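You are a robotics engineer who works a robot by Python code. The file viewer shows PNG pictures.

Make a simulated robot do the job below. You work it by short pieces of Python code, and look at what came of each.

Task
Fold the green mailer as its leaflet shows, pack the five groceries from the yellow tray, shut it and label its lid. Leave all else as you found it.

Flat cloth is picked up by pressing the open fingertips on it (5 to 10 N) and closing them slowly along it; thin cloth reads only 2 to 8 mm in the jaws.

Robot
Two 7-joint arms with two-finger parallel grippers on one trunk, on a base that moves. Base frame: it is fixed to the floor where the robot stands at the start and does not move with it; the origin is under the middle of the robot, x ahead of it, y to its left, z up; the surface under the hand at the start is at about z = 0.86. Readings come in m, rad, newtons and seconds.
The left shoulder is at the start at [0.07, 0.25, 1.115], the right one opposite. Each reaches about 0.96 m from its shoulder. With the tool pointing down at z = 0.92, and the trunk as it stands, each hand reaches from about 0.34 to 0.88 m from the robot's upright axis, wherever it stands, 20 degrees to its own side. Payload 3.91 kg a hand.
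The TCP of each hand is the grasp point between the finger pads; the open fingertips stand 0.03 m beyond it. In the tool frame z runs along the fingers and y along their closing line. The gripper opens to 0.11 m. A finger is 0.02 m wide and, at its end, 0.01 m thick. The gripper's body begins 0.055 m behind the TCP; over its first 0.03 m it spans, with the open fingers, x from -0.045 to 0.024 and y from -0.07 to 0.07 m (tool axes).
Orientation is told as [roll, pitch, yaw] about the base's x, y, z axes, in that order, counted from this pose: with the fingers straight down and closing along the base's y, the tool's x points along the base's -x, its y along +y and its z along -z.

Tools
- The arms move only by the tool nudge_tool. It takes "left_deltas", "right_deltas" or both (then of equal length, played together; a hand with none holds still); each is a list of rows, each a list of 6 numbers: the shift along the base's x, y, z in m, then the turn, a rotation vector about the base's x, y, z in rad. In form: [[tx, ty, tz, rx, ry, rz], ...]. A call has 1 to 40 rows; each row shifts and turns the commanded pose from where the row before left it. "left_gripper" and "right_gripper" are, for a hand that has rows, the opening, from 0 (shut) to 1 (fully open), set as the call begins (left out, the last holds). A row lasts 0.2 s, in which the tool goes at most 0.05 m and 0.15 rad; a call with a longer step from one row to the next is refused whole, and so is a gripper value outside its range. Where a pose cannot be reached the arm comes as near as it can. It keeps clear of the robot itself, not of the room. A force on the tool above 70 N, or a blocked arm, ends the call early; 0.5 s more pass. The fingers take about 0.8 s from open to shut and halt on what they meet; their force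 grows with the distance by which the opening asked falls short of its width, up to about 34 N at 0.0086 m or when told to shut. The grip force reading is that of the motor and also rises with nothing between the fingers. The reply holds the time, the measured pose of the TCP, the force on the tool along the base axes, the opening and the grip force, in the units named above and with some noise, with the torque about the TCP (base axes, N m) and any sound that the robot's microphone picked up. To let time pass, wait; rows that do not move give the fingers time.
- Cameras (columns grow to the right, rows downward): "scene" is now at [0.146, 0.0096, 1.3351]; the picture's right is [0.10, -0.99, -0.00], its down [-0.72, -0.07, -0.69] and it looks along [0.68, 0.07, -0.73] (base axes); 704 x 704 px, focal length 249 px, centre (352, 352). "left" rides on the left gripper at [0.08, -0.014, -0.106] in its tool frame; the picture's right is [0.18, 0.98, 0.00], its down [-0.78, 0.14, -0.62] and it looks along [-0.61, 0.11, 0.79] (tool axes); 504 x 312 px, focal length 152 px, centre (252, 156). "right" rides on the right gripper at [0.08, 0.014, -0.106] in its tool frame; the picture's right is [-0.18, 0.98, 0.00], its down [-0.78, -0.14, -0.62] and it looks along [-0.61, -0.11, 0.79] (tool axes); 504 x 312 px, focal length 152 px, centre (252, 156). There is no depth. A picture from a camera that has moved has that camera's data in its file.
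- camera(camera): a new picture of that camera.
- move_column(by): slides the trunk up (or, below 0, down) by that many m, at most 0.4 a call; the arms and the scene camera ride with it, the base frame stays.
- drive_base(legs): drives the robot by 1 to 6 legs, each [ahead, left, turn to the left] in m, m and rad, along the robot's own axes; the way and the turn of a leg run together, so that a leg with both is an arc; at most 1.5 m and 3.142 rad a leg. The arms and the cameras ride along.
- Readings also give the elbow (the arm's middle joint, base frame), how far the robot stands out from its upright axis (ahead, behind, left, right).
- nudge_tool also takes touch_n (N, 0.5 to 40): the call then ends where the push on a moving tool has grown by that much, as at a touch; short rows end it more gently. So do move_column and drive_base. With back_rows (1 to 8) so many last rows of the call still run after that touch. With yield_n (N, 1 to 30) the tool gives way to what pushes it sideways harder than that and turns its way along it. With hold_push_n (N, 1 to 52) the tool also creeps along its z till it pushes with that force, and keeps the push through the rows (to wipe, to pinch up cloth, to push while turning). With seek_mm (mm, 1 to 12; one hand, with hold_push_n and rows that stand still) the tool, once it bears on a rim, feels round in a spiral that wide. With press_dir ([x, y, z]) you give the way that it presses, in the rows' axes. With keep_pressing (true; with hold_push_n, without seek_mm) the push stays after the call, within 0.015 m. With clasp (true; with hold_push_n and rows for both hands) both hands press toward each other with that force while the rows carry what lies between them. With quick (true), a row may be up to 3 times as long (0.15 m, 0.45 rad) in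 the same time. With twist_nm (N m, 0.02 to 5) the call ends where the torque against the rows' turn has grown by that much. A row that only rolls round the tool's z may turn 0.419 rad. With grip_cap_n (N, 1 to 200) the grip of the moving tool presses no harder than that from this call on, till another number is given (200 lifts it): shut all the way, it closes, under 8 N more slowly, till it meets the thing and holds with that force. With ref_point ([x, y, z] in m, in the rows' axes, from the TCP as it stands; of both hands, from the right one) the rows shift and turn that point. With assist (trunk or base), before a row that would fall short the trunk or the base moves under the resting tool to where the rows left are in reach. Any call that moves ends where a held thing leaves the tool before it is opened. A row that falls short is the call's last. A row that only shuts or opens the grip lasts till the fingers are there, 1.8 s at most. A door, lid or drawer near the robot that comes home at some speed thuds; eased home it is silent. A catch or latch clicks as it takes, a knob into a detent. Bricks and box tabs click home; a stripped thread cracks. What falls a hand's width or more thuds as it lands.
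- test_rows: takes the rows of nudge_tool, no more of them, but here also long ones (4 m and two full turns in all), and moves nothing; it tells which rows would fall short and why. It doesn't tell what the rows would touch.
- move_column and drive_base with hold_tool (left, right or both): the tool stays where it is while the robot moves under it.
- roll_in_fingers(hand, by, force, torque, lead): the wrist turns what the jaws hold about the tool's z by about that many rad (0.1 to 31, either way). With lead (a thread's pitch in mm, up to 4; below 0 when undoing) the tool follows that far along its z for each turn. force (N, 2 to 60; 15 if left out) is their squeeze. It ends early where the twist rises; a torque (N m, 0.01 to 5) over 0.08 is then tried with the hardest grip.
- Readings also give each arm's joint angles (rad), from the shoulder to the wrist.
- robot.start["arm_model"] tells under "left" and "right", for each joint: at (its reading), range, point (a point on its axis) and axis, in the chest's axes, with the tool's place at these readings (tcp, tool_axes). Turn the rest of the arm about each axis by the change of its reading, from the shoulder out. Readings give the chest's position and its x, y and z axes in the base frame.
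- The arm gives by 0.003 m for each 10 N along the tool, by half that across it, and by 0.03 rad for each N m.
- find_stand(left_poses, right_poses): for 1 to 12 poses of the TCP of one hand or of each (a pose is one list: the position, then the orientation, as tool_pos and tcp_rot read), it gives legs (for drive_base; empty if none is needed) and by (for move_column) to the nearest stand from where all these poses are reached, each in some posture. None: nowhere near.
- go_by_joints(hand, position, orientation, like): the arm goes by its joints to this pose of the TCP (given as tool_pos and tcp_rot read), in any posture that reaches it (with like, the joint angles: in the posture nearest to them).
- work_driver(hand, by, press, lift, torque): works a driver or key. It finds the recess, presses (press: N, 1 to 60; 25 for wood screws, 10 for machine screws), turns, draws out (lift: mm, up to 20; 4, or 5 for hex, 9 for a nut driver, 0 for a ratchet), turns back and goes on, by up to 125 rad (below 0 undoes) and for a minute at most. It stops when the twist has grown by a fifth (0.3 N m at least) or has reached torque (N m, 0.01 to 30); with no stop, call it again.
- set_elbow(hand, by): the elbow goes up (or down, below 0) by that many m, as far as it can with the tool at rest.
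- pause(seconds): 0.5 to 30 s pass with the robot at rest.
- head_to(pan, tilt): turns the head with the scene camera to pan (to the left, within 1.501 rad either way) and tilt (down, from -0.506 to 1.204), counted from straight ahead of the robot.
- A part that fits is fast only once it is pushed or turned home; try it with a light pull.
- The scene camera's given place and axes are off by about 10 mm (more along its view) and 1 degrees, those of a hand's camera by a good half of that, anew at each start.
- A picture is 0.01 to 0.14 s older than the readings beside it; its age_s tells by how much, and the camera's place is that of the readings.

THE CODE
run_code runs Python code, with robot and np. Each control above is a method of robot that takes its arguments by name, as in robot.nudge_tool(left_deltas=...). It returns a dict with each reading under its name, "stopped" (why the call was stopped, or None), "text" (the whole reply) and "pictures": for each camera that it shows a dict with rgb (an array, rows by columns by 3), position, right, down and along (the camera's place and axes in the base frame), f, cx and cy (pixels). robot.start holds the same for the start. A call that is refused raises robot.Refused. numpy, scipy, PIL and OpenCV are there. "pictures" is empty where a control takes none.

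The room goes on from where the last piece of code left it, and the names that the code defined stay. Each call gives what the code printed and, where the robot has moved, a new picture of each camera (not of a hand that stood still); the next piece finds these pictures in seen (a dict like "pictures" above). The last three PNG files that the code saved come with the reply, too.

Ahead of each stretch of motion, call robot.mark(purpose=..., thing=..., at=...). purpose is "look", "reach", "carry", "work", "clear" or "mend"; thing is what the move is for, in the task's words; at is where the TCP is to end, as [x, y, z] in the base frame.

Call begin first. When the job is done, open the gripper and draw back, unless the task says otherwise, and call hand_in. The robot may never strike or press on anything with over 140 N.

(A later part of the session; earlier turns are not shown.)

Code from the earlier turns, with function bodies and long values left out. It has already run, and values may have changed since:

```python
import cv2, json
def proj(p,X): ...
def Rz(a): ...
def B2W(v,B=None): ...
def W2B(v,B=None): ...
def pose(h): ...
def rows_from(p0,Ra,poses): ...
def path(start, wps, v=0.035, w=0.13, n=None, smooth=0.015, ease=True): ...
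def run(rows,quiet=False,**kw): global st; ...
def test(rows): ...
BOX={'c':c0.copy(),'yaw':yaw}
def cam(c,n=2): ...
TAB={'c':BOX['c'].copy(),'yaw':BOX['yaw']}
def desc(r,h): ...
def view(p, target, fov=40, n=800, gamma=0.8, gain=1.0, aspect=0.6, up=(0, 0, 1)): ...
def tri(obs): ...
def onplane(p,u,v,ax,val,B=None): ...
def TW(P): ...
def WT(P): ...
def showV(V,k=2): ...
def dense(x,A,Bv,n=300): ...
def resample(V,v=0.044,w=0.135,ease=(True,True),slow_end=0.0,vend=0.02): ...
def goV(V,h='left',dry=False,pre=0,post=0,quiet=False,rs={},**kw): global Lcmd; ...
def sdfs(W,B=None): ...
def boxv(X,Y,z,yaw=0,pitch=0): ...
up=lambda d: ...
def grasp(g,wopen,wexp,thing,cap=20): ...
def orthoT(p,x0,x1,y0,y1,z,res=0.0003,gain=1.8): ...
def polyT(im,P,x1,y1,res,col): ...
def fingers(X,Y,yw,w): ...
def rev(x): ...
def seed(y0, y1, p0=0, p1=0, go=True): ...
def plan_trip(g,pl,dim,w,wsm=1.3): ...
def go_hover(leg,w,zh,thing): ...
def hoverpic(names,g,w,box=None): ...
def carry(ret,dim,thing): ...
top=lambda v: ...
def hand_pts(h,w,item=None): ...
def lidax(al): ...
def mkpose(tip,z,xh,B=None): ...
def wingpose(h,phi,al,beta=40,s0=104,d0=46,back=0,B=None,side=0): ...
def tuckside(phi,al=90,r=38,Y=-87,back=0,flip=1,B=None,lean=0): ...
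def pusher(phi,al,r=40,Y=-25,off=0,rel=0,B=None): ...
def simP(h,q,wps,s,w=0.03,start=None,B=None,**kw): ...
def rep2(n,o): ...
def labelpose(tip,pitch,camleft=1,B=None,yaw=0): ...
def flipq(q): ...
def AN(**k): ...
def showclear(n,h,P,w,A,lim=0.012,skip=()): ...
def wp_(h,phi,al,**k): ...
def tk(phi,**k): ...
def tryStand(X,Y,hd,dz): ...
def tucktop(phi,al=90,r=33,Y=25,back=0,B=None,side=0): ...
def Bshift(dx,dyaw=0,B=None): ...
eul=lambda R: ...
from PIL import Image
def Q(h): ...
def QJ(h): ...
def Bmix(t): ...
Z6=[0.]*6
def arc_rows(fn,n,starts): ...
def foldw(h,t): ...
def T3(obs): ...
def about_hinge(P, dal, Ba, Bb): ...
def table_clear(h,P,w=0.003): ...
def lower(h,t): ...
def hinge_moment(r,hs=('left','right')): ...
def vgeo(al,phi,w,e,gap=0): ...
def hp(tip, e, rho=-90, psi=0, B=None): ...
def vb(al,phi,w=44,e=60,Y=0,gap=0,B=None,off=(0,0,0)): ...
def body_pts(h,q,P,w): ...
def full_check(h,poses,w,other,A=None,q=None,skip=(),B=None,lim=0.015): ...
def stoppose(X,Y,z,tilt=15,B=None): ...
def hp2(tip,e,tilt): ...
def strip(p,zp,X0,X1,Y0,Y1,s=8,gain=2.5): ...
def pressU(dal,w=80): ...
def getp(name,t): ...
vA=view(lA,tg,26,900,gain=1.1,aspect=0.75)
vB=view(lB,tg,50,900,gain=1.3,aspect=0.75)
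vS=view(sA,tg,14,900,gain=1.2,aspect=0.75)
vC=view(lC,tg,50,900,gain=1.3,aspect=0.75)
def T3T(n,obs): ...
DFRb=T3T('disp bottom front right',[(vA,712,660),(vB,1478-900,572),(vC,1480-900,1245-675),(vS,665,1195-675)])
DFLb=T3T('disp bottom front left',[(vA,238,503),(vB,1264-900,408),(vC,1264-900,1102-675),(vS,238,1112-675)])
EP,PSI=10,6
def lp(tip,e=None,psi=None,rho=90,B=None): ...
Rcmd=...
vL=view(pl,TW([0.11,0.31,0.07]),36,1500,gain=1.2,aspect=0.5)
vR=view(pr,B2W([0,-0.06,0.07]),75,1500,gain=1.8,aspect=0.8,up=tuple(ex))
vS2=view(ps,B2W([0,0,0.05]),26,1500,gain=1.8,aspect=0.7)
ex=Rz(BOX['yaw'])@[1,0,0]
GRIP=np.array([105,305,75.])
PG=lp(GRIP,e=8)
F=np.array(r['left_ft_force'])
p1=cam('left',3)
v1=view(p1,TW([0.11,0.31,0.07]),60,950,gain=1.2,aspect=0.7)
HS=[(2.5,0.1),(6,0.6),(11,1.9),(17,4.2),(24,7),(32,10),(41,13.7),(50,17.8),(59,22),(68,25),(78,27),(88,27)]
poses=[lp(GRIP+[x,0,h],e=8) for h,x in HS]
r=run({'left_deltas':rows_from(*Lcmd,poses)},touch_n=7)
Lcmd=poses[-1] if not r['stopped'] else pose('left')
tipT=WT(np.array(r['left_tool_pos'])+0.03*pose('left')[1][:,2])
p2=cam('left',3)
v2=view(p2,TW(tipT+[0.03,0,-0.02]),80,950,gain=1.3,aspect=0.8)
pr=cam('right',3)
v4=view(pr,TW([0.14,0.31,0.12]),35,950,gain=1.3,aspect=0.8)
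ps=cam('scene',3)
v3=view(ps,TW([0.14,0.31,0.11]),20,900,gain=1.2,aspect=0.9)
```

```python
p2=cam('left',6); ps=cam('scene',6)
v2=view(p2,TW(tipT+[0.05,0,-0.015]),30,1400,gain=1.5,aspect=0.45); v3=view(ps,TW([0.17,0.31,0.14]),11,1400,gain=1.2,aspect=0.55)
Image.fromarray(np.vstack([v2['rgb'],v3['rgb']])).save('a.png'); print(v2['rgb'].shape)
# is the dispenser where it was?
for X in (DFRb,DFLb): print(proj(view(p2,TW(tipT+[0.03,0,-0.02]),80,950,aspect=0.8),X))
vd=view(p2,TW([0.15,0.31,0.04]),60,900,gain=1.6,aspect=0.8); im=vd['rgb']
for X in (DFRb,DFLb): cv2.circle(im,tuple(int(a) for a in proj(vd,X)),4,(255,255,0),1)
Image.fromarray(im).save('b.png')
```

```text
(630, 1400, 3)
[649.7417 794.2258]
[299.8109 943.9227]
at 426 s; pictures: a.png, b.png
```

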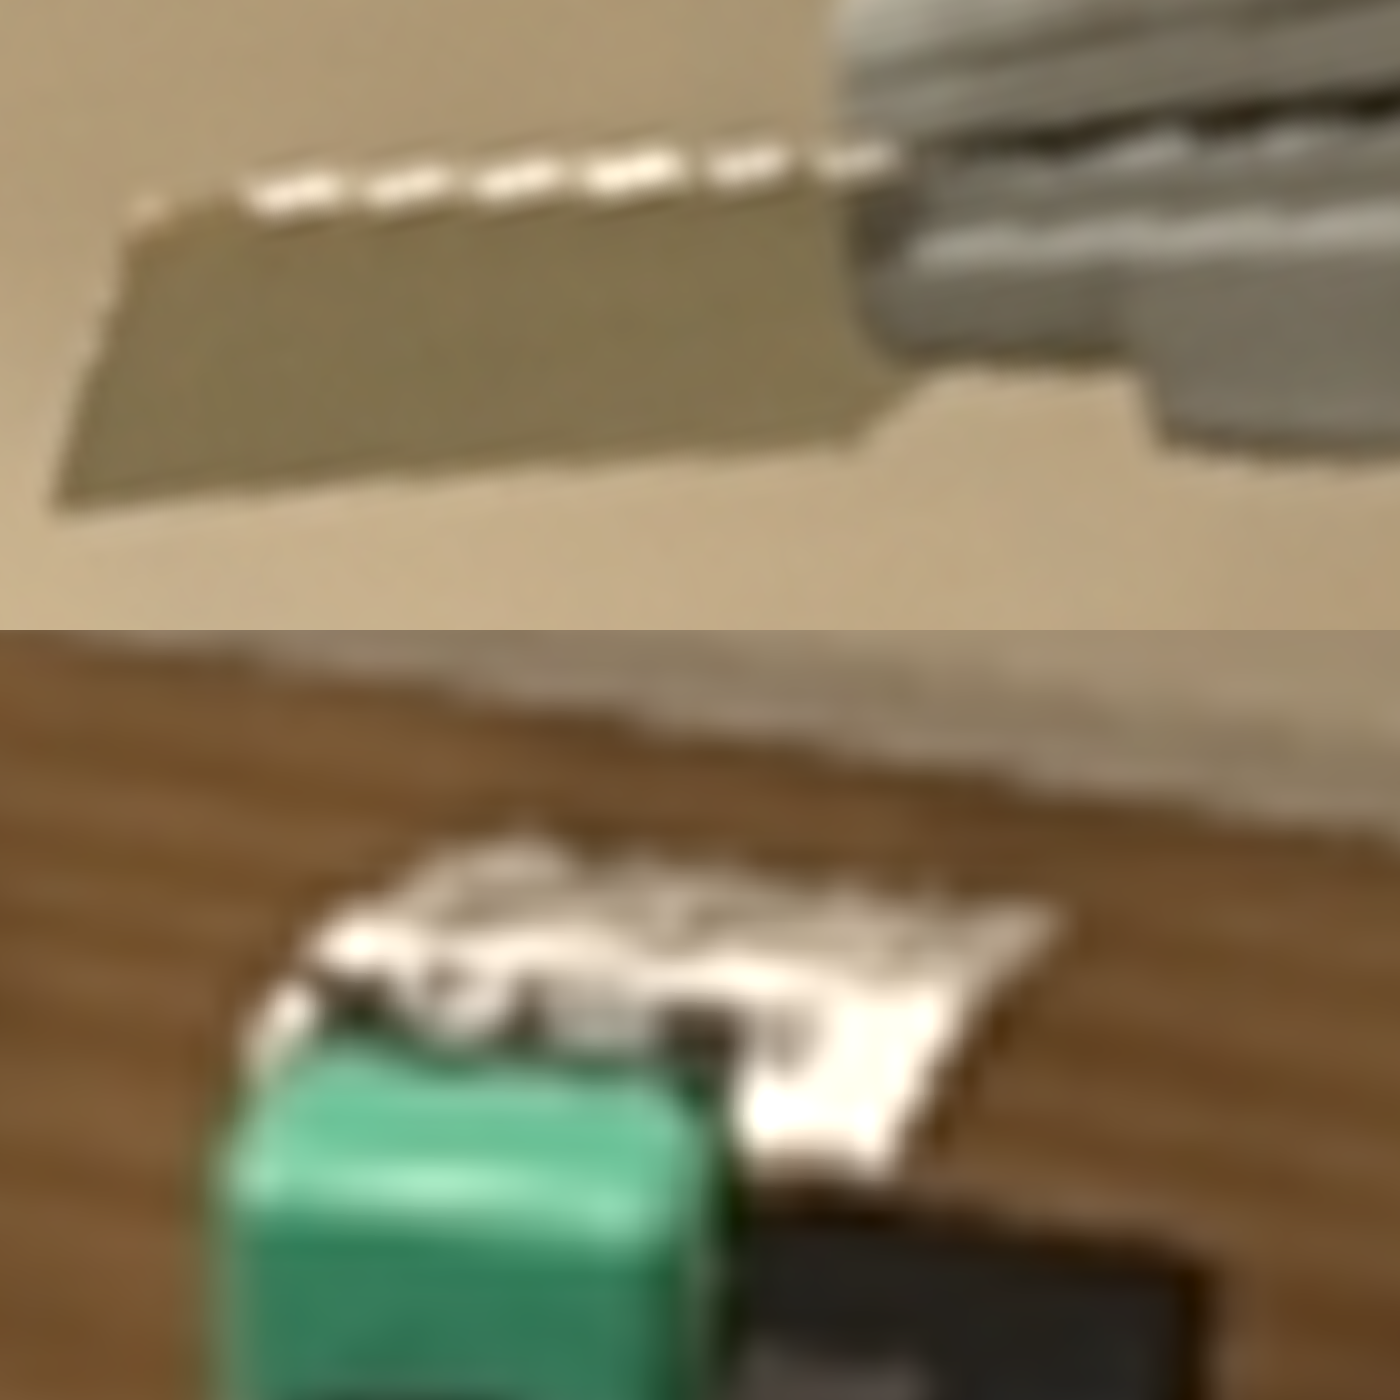

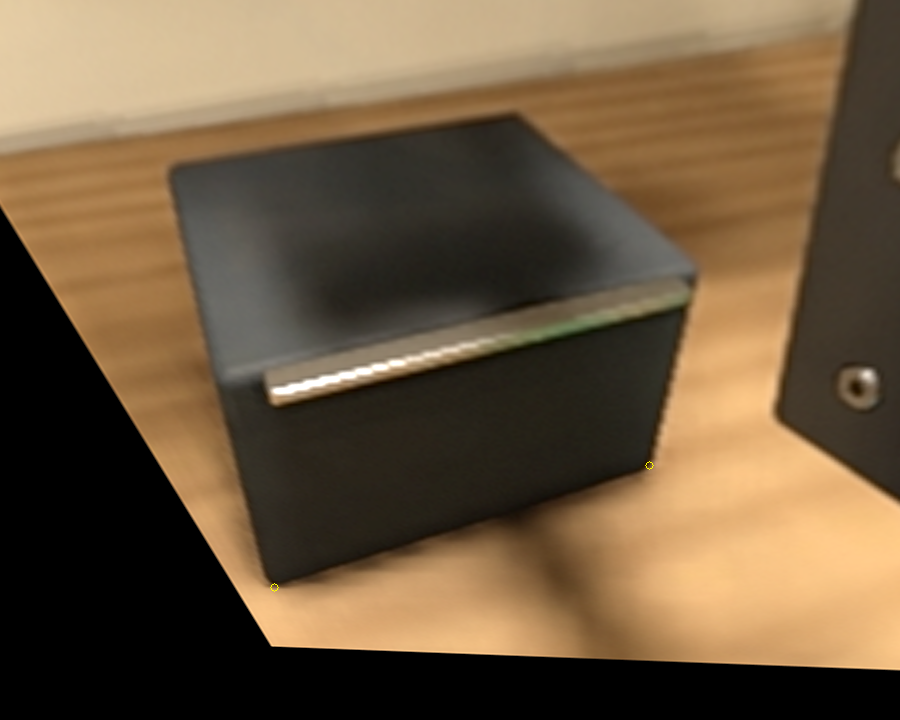

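```python
print('tip',(tipT*1000).round(1))
A1=T3T('far left',[(v2,50,520),(v3,515,818-630)])
A2=T3T('far right',[(v2,862,447),(v3,1070,905-630)])
print('left cam on Y planes',(onplane(v2,50,520,1,.350)*1000).round(1),(onplane(v2,862,447,1,.272)*1000).round(1),(onplane(v2,250,203,1,.350)*1000).round(1),(onplane(v2,128,232,1,.350)*1000).round(1))
print('scene near corners',(onplane(v3,895,1178-630,2,.166)*1000).round(1),(onplane(v3,235,1070-630,2,.166)*1000).round(1))
print(np.linalg.norm(A1-A2))
```

```text
tip [130.6 304.7 163.1]
far left [223.7 350.3 126.6] [array([-6., -4.]), array([3., 4.])]
far right [221.7 274.  128.3] [array([-3., -3.]), array([1., 3.])]
left cam on Y planes [221.1 350.  126.7] [225.7 272.  127.1] [114.7 350.  164.9] [160.4 350.  158.5]
scene near corners [110.5 269.8 166. ] [109.9 350.2 166. ]
0.07632165295983688
at 426 s; pictures: none, as the robot has not moved
```

```python
YL=-21; YT=YL-6.6
def lb(tip,e=8,psi=PSI): return hp(tip,e,90,psi,BOX)
def rw(tip,e=83): return hp(tip,e,0,0,BOX)
tipB=W2B(Lcmd[0]+0.03*Lcmd[1][:,2])*1000; print(tipB.round(1))
wpsL=[lb((100,215,168),psi=7),lb((-15,45,166)),lb((-34,YT+4,140)),lb((-34.4,YT,124))]
posesL=path(Lcmd,wpsL); n=len(posesL); print(n)
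wpsR=[rw((48,-80,140))]
posesR=path(Rcmd,wpsR,n=None); n=max(n,len(posesR)); print(n)
posesL=path(Lcmd,wpsL,n=n); posesR=path(Rcmd,wpsR,n=n)
oR=full_check('right',posesR,0.0,(QJ('left'),Lcmd,0.0),lim=0.02)
o=full_check('left',posesL,0.0,(oR['q'][-1],posesR[-1],0.0),lim=0.025)
PL=lb((-39,YT,91))
o2=full_check('left',path(posesL[-1],[PL],n=4),0.0,(oR['q'][-1],posesR[-1],0.0),q=o['q'][-1],lim=0.012)
oR2=full_check('right',path(posesR[-1],[rw((50,YL,100)),rw((50,YL,77))],n=5),0.0,(o2['q'][-1],PL,0.0),q=oR['q'][-1],skip=('lid',))
o3=full_check('left',path(PL,[lb((-39,YT,101)),lb((-92,YT,104)),lb((-98,YT,70)),lb((-83,YT,50))]),0.02,(oR2['q'][-1],rw((50,YL,77)),0.0),q=o2['q'][-1],lim=0.008)
oR3=full_check('right',path(rw((50,YL,77)),[rw((-50,YL,77))],n=5),0.0,(o3['q'][-1],lb((-83,YT,50)),0.02),q=oR2['q'][-1],skip=('lid',))
test({'left_deltas':rows_from(*Lcmd,posesL+[PL,lb((-92,YT,104)),lb((-83,YT,50))]),'right_deltas':rows_from(*Rcmd,posesR+[rw((50,YL,77)),rw((50,YL,77)),rw((-50,YL,77))])})
```

```text
[182.  282.8 163. ]
13
13
  right      swd 0.56-0.62 q [ 1.5  0.4 -1.7  1.4  1.4 -1.3  1. ]  | lim 0.66 j 6 err 0.0 swivel -80 -85 elbow z 0.42 0.45 n 13
   other arm 201 @ 8 table 140 @ 12 {}
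  left       swd 0.48-0.56 q [ 1.3  0.1 -2.   1.7 -0.1 -1.9  0.5] hand:leaf 25@0 | lim 0.13 j 6 err 0.0 swivel 66 84 elbow z 0.31 0.4 n 13
   other arm 26 @ 10 table 66 @ 12 {}
  left       swd 0.53-0.54 q [ 1.2  0.1 -2.1  1.7 -0.2 -1.9  0.5]  | lim 0.14 j 6 err 0.0 swivel 84 85 elbow z 0.29 0.31 n 4
   other arm 58 @ 0 table 36 @ 3 {'f-:lid': (6, 3), 'F-:lid': (3, 3), 'F-:tuck': (4, 3), 'F-:F': (7, 3)}
  right      swd 0.62-0.65 q [ 1.4  0.2 -1.7  1.2  1.4 -1.3  1. ]  | lim 0.62 j 2 err 0.0 swivel -85 -85 elbow z 0.38 0.41 n 5
   other arm 46 @ 4 table 77 @ 4 {}
  left       swd 0.52-0.55 q [ 1.1  0.  -2.1  1.7 -0.2 -1.9  0.6]  | lim 0.01 j 6 err 0.0 swivel 85 87 elbow z 0.26 0.29 n 5
   other arm 52 @ 0 table 29 @ 4 {'F-:F': (4, 0), 'f-:lid': (4, 0), 'F-:lid': (2, 0), 'f-:tuck': (8, 0), 'F-:tuck': (2, 0), 'f+:F': (1, 4), 'f-:F': (5, 4), 'f+:lid': (7, 4), 'f+:tuck': (4, 4)}
  right      swd 0.56-0.64 q [ 1.4  0.3 -1.8  1.6  1.3 -1.3  1.3]  | lim 0.64 j 2 err 0.0 swivel -85 -85 elbow z 0.38 0.38 n 5
   other arm 21 @ 4 table 77 @ 0 {}
{'left_deltas': 16, 'right_deltas': 16} every row is in reach
at 426 s; pictures: scene
```

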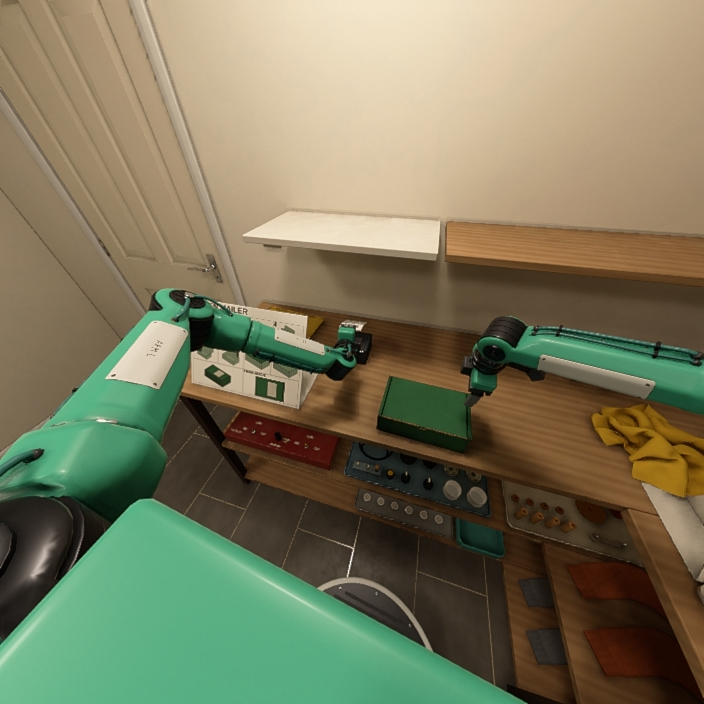

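```python
wpsR=[rw((52,-85,145))]; posesR=path(Rcmd,wpsR,n=n)
robot.mark(purpose='carry',thing='label',at=posesL[-1][0].tolist())
r=run({'left_deltas':rows_from(*Lcmd,posesL),'right_deltas':rows_from(*Rcmd,posesR)},right_gripper=0); Lcmd=posesL[-1]; Rcmd=posesR[-1]
print(desc(r,'left'),desc(r,'right'))
pl=cam('left',5);pr=cam('right',5);ps=cam('scene',5)
vL=view(pl,B2W([0.03,-0.02,0.085]),80,950,gain=1.5,aspect=0.8); vR=view(pr,B2W([0.03,-0.03,0.08]),80,950,gain=1.5,aspect=0.8,up=tuple(ex))
Image.fromarray(np.hstack([vL['rgb'],vR['rgb']])).save('a.png')
vS2=view(ps,B2W([0,0,0.08]),26,1400,gain=1.4,aspect=0.7); Image.fromarray(vS2['rgb']).save('b.png')
```

```text
t=430.1 stopped=None
 left: B=[-63.7 -30.1 128.2] rpy=[ 82.2   0.2 -73.3] F_B=[ 0.2  0.3 -0.3] T_B=[ 0.03 -0.01  0.01] w=0.0002 g=33.0 elb=[0.33 0.28 1.17]
 right: B=[ 47.2 -84.7 174.3] rpy=[ 0.1 -6.7 10.8] F_B=[-1.   1.1 -0.3] T_B=[-0.02 -0.01 -0.01] w=0.0002 g=26.4 elb=[ 0.41 -0.36  1.29]
 >> left joints allow a turn about the tool's z of: [4.014, -3.491] | right joints allow a turn about the tool's z of: [2.094, -3.84] | stops so far: 1, the hardest at 103 N
tip[-34.2 -26.9 124.2] z[ 0.98  0.11 -0.14] F[ 0.  0. -0.] w0.2 g33 tip[ 50.7 -84.6 144.6] z[ 0.12  0.   -0.99] F[-1.  1. -0.] w0.2 g26
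at 430 s; pictures: scene, right, left, a.png, b.png
```

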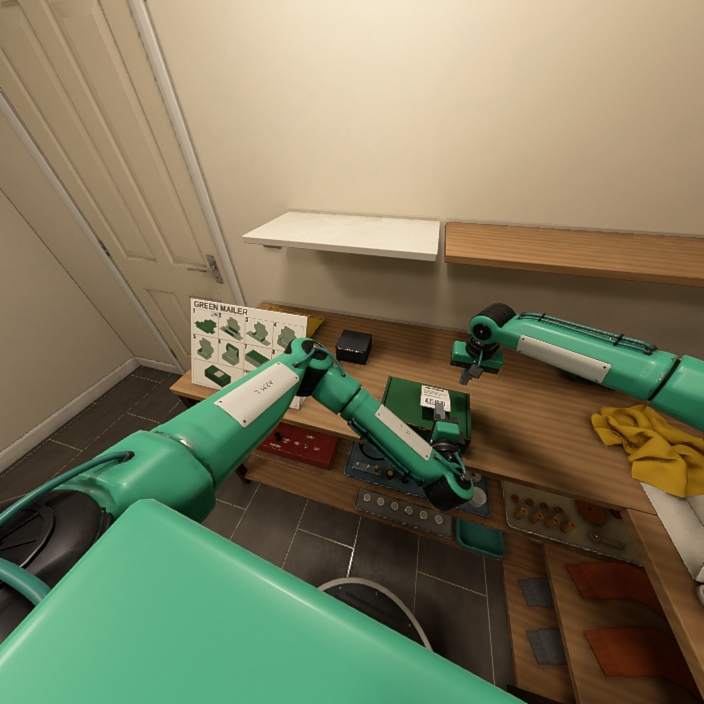

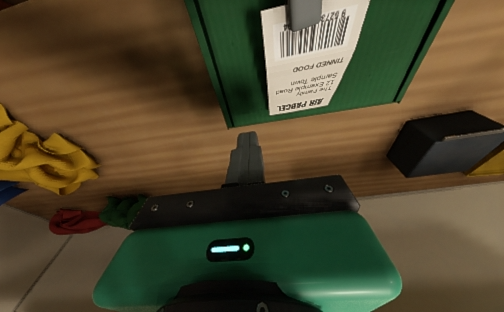

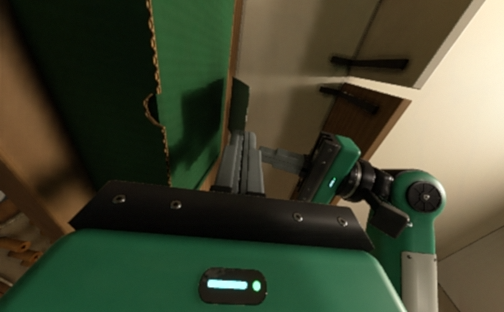

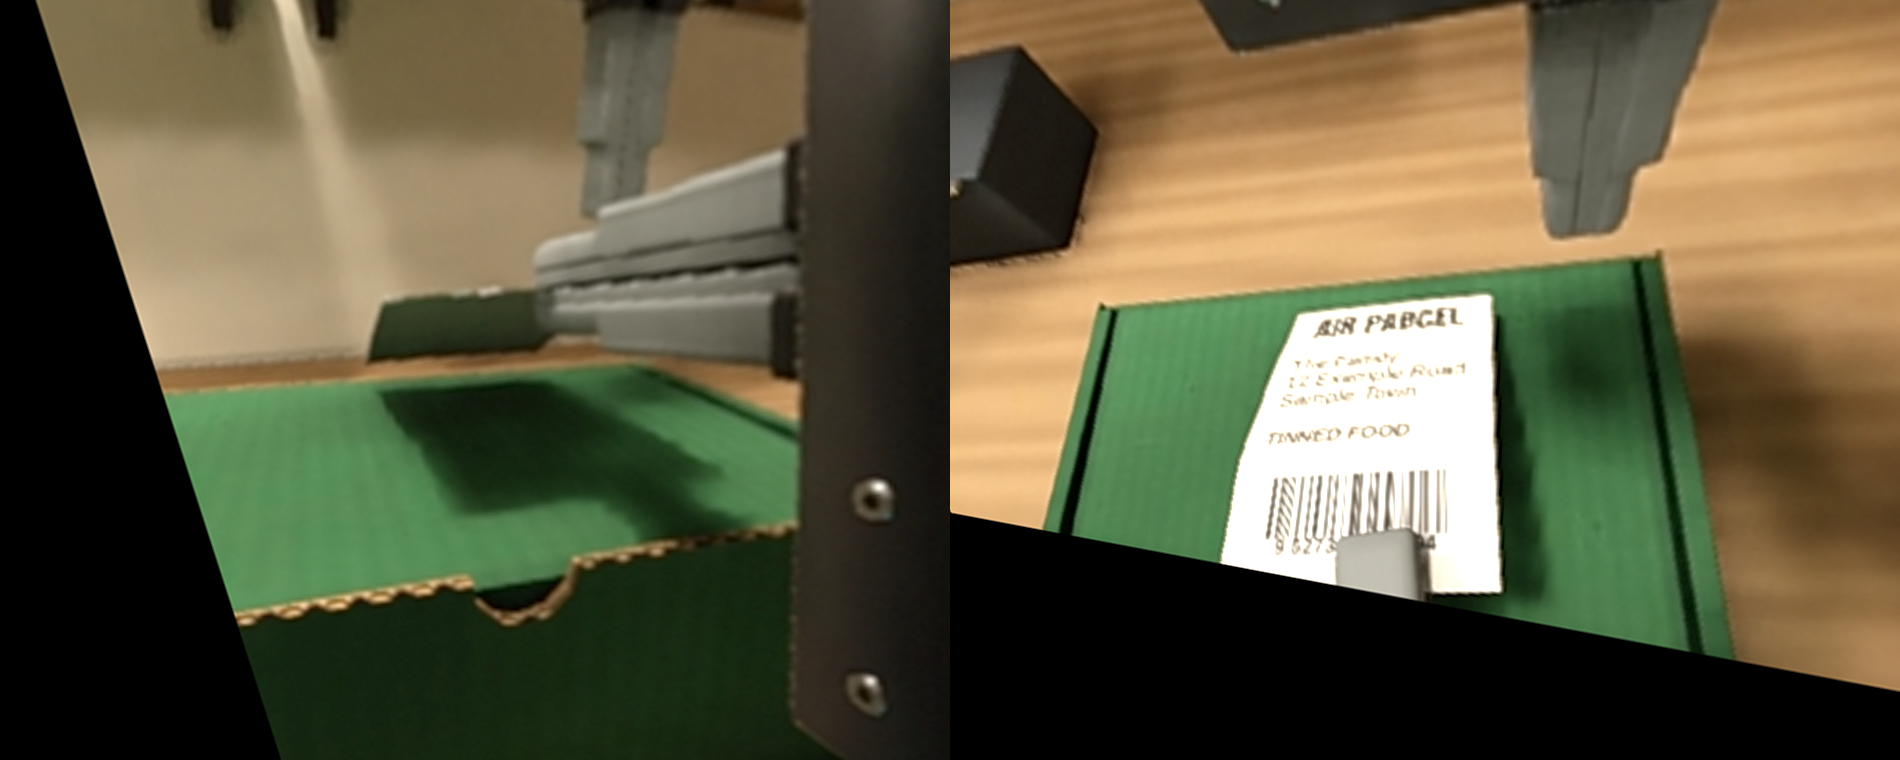

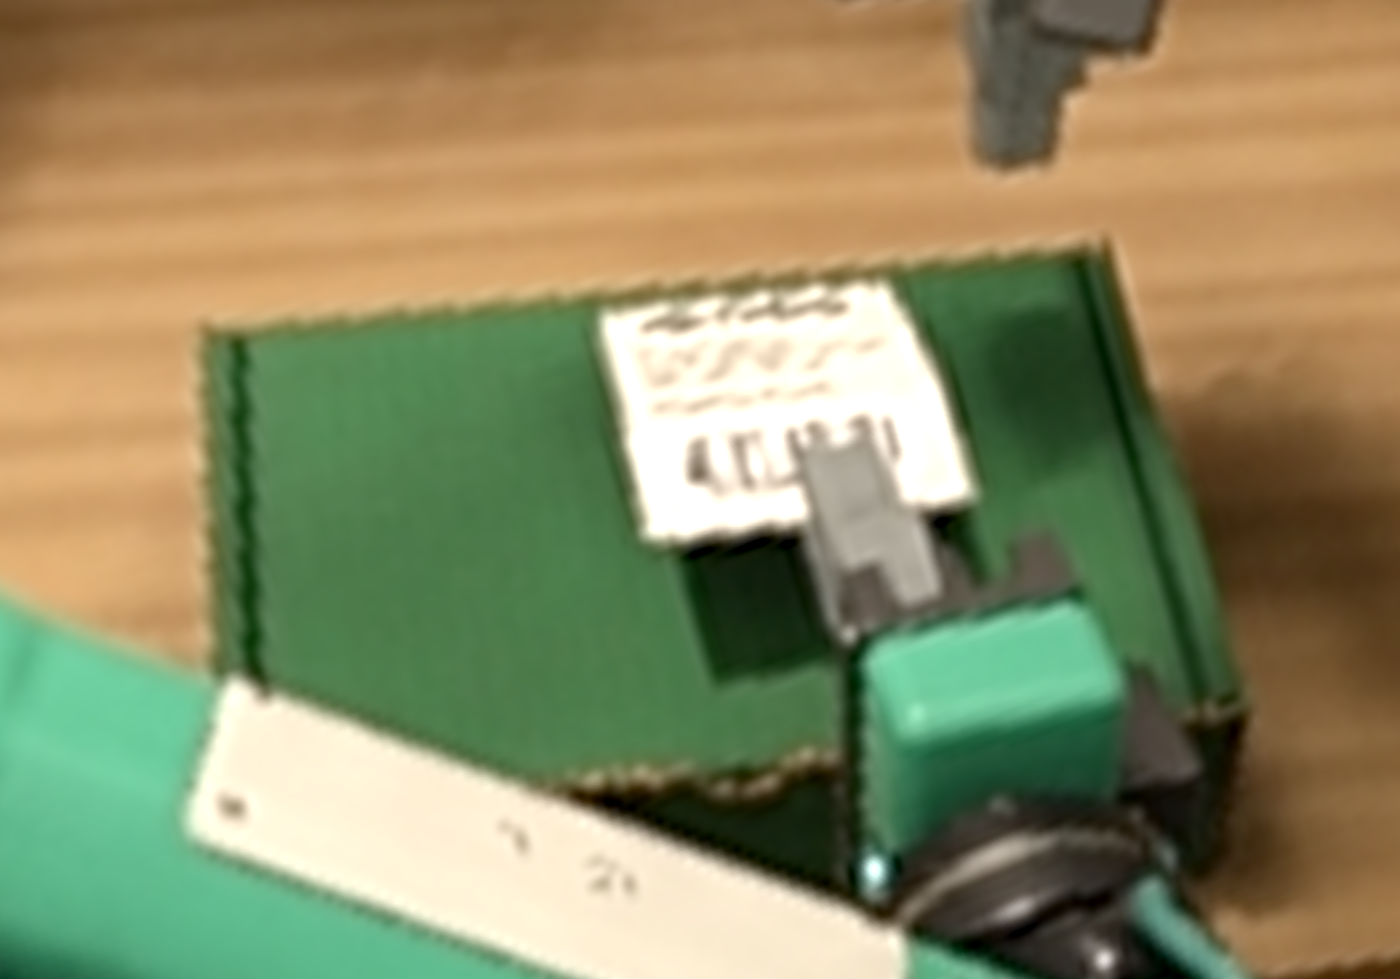

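```python
def T3B(n,obs): 
    X=tri(obs); print(n,(W2B(X)*1000).round(1),[ (proj(p,X)-[u,v]).round(0) for p,u,v in obs]); return X
T3B('label far left',[(vL,367,362),(vR,1297-950,313),(vS2,599,312)])
T3B('label far right',[(vL,541,349),(vR,1492-950,294),(vS2,887,280)])
T3B('label near right',[(vR,1503-950,592),(vS2,978,501)])
T3B('box back left',[(vR,1101-950,303),(vS2,203,324)])
T3B('box back right',[(vR,1661-950,252),(vS2,1107,237),(vL,643,364)])
print('right cam on z=76',(onplane(vR,1101-950,303,2,.076,BOX)*1000).round(1),(onplane(vR,1661-950,252,2,.076,BOX)*1000).round(1))
print('right cam label z=88',(onplane(vR,1297-950,313,2,.088,BOX)*1000).round(1),(onplane(vR,1492-950,294,2,.088,BOX)*1000).round(1),(onplane(vR,1503-950,592,2,.1265,BOX)*1000).round(1))
print('notch',(onplane(vL,474,583,2,.074,BOX)*1000).round(1),(onplane(vL,578,563,2,.074,BOX)*1000).round(1))
a=strip(pr,75.5,-70,95,-135,135,6,gain=1.3); Image.fromarray(a).save('a.png')
```

```text
label far left [57.6 19.1 88.9] [array([-3., -1.]), array([3., 3.]), array([ 0., -4.])]
label far right [ 57.8 -57.9  89.8] [array([-2.,  0.]), array([2., 3.]), array([ 0., -3.])]
label near right [-47.1 -58.8 123.4] [array([4., 1.]), array([-4., -1.])]
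box back left [ 80.9 124.6  74.6] [array([1., 3.]), array([-2., -5.])]
box back right [  79.2 -124.1   74.5] [array([1., 1.]), array([ 1., -1.]), array([-2., -0.])]
right cam on z=76 [ 81.4 124.4  76. ] [  78.9 -123.3   76. ]
right cam label z=88 [59.6 20.9 88. ] [ 60.  -57.3  88. ] [-46.8 -58.1 126.5]
notch [-80.7  12.1  74. ] [-79.9 -10.1  74. ]
at 430 s; pictures: a.png
```

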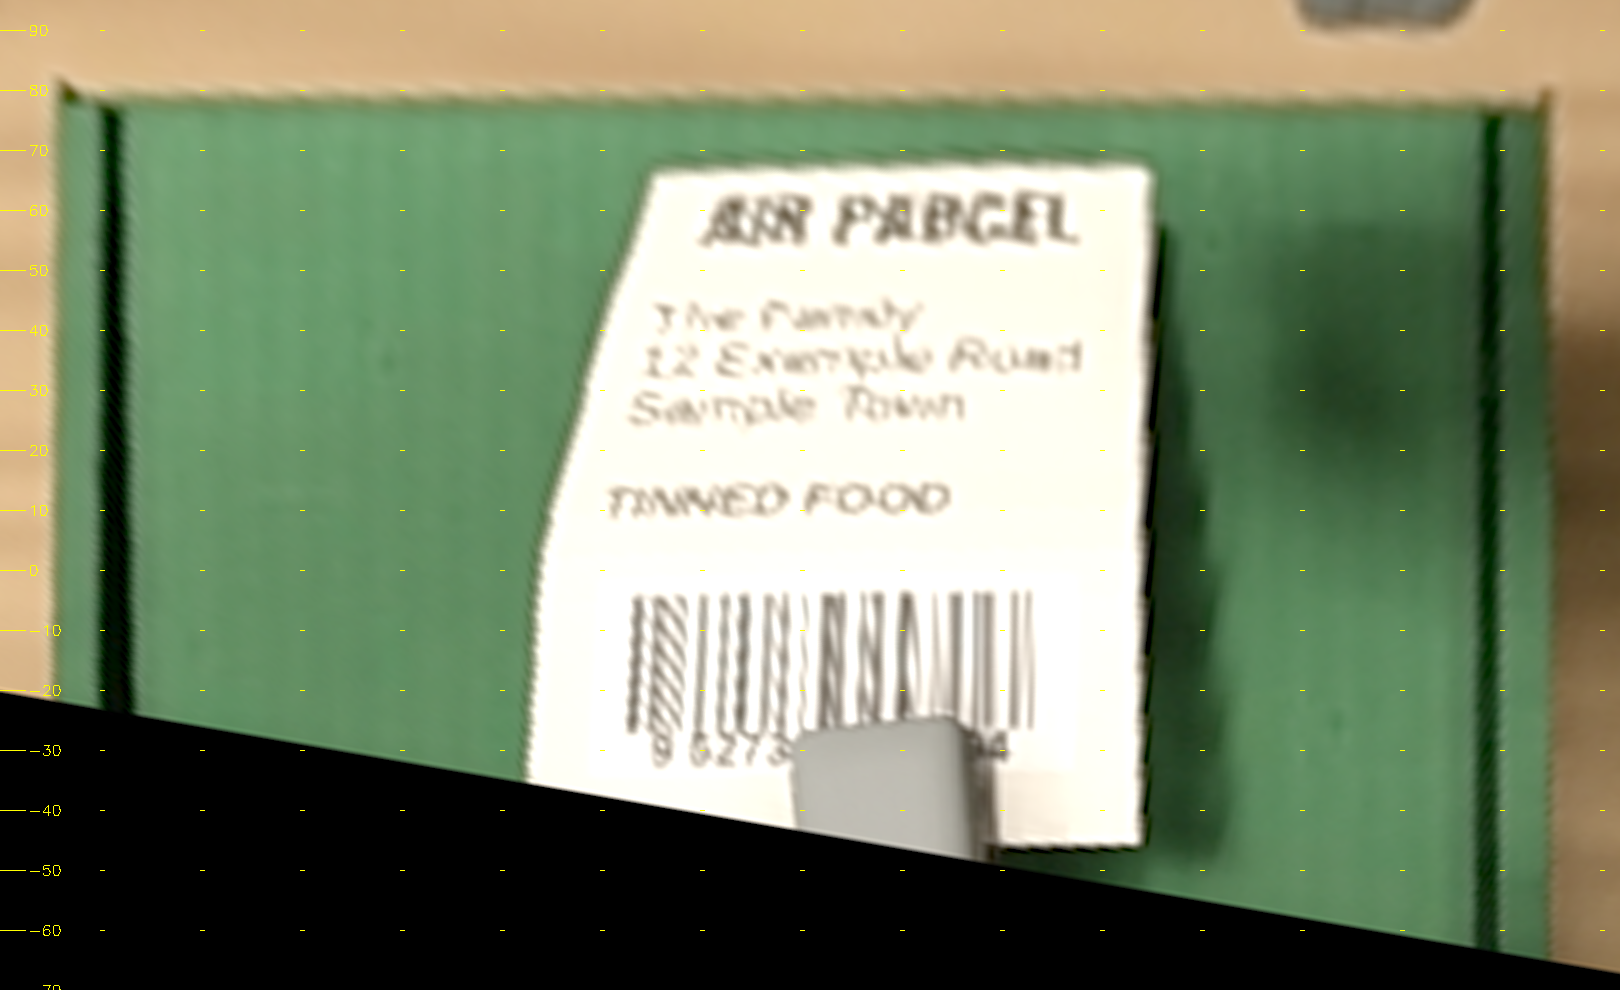

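```python
YT=YT-1.3
PL=lb((-41,YT,93))
posesL=path(Lcmd,[lb((-34.6,YT,111)),lb((-39.3,YT,101)),PL],n=6,smooth=0.002)
PRh=rw((48,YL,104)); posesR=path(Rcmd,[rw((49,-35,125)),PRh],n=6)
robot.mark(purpose='carry',thing='label',at=PL[0].tolist())
r=run({'left_deltas':rows_from(*Lcmd,posesL),'right_deltas':rows_from(*Rcmd,posesR)},quiet=True); Lcmd=PL; Rcmd=PRh
print(desc(r,'left'),desc(r,'right'))
pl=cam('left',5);pr=cam('right',5);ps=cam('scene',5)
vL=view(pl,B2W([0.02,-0.02,0.085]),60,950,gain=1.5,aspect=0.7); vS2=view(ps,B2W([0,0,0.08]),26,950,gain=1.4,aspect=0.7)
Image.fromarray(np.hstack([vL['rgb'],vS2['rgb']])).save('b.png')
a=strip(pr,76,-70,95,-135,135,6,gain=1.3); Image.fromarray(a).save('a.png')
```

```text
tip[-41.5 -30.   94.7] z[ 0.99  0.11 -0.14] F[-1. -0.  1.] w0.2 g34 tip[ 47.2 -21.  102.1] z[ 0.12  0.   -0.99] F[ 0.  0. -1.] w0.2 g26
at 432 s; pictures: scene, right, left, b.png, a.png
```

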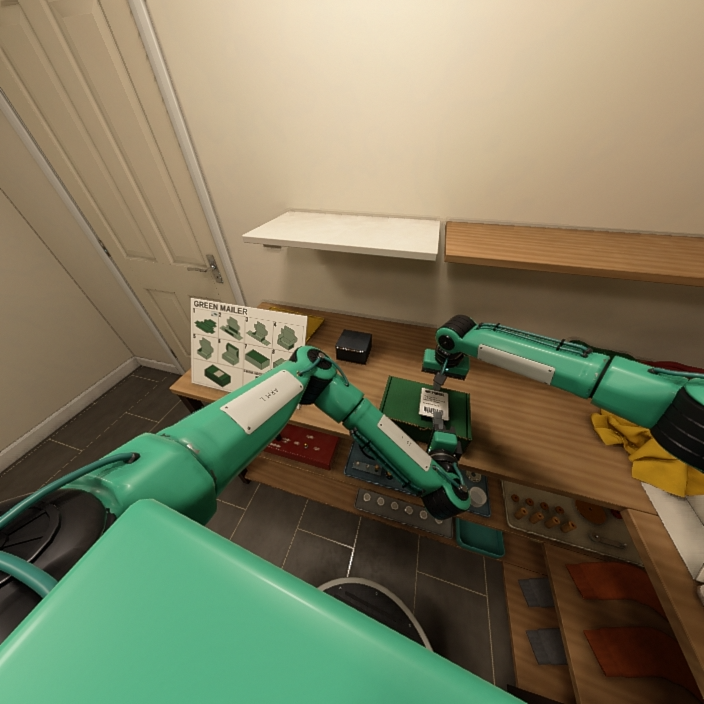

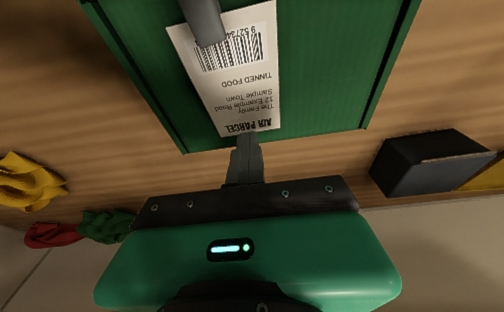

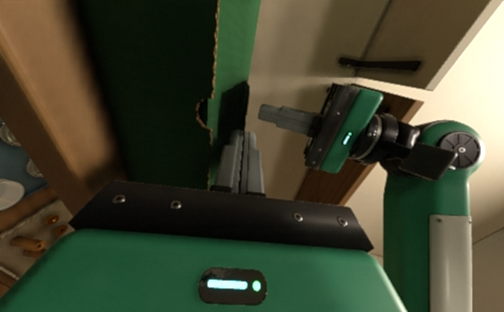

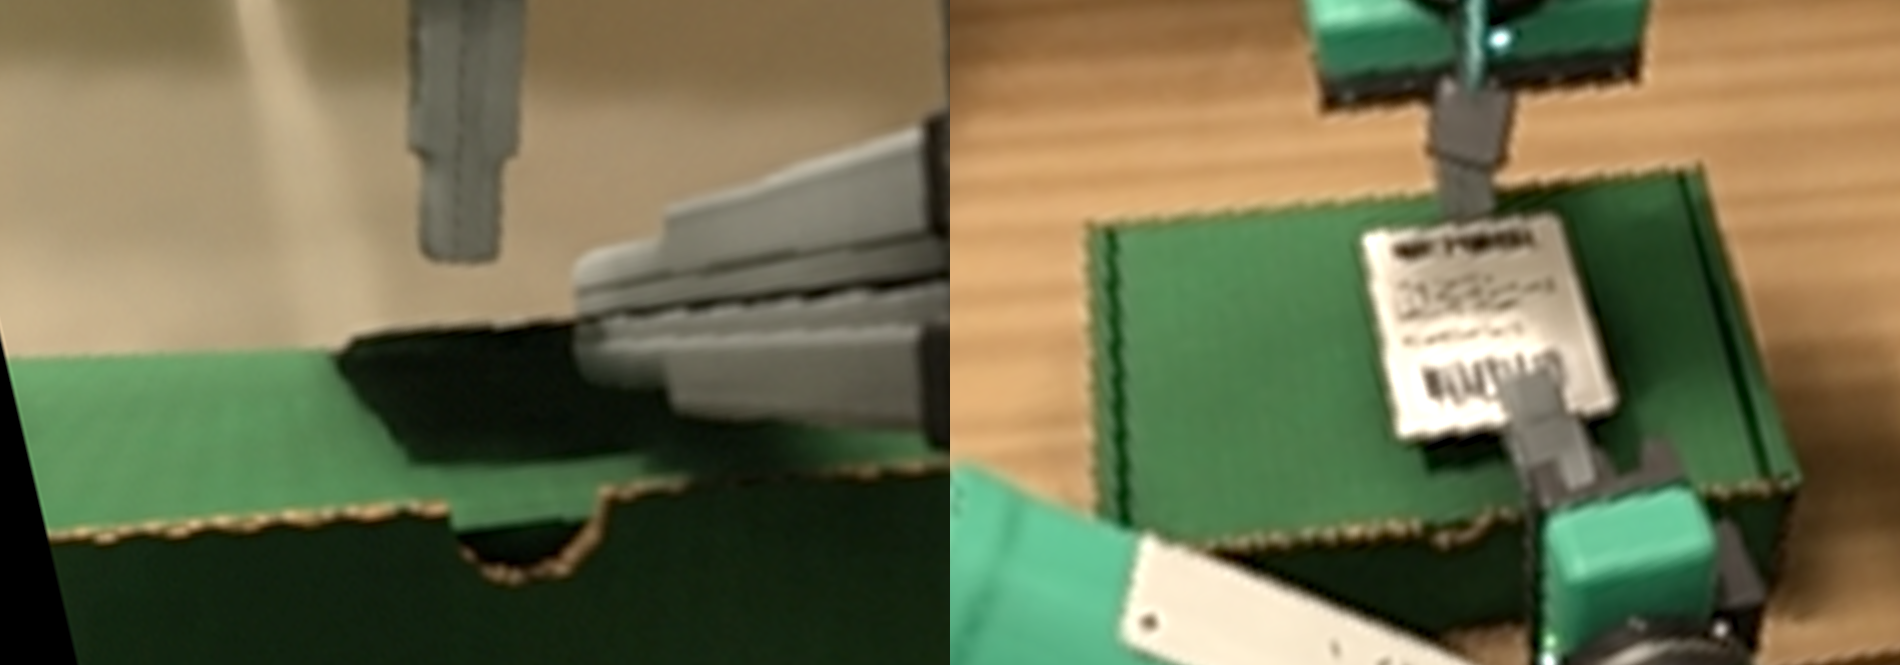

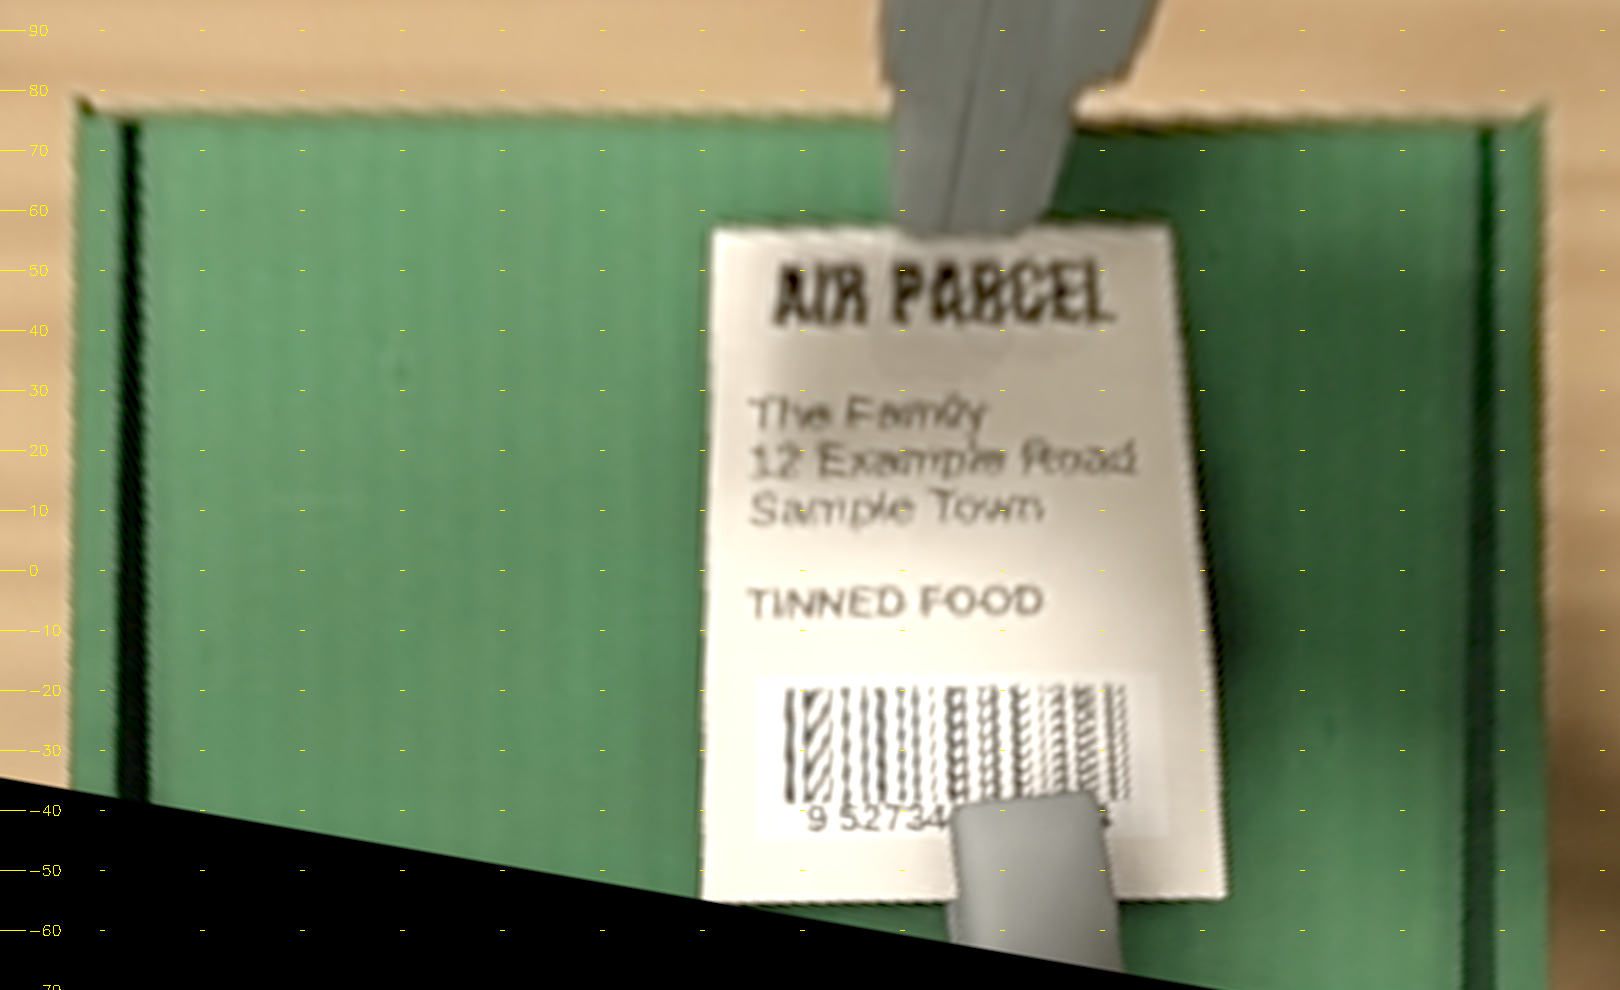

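```python
dn=lambda d:[0,0,-d/1000,0,0,0]
robot.mark(purpose='work',thing='label',at=rw((48,YL,76))[0].tolist())
r=run({'right_deltas':[dn(5)]*4+[dn(2)]*2+[dn(1.2)]*8},touch_n=5); Rcmd=pose('right')
print(desc(r,'left'),desc(r,'right'))
pl=cam('left',5);pr=cam('right',5)
vL=view(pl,B2W([0.02,-0.02,0.085]),60,1300,gain=1.8,aspect=0.5); Image.fromarray(vL['rgb']).save('b.png')
a=strip(pr,76,-70,95,-135,135,6,gain=1.3); Image.fromarray(a).save('a.png')
```

```text
t=434.8 stopped=stopped in row 12 (right hand): the force on the tool changed by as much as was asked; the commanded pose now lies on the row's line, as far along as the tool got
 left: B=[-70.7 -33.1  98.6] rpy=[ 82.2   0.2 -73.5] F_B=[ 1.8 -0.3  0. ] T_B=[0.01 0.02 0.01] w=0.0002 g=33.9 elb=[0.33 0.27 1.15]
 right: B=[ 43.8 -21.2 106.8] rpy=[ 0.1 -6.7 10.8] F_B=[-0.3 -0.2  1.4] T_B=[ 0.01 -0.   -0.01] w=0.0002 g=26.5 elb=[ 0.42 -0.31  1.24]
 >> right joints allow a turn about the tool's z of: [1.92, -4.014] | stops so far: 1, the hardest at 103 N | stopped in row 12 (right hand): the force on the tool changed by as much as was asked; the commanded pose now lies on the row's line, as far along as the tool got
tip[-41.2 -29.9  94.6] z[ 0.99  0.11 -0.14] F[ 2. -0.  0.] w0.2 g34 tip[ 47.3 -21.2  77.1] z[ 0.12  0.   -0.99] F[-0. -0.  1.] w0.2 g26
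at 435 s; pictures: scene, right, b.png, a.png
```

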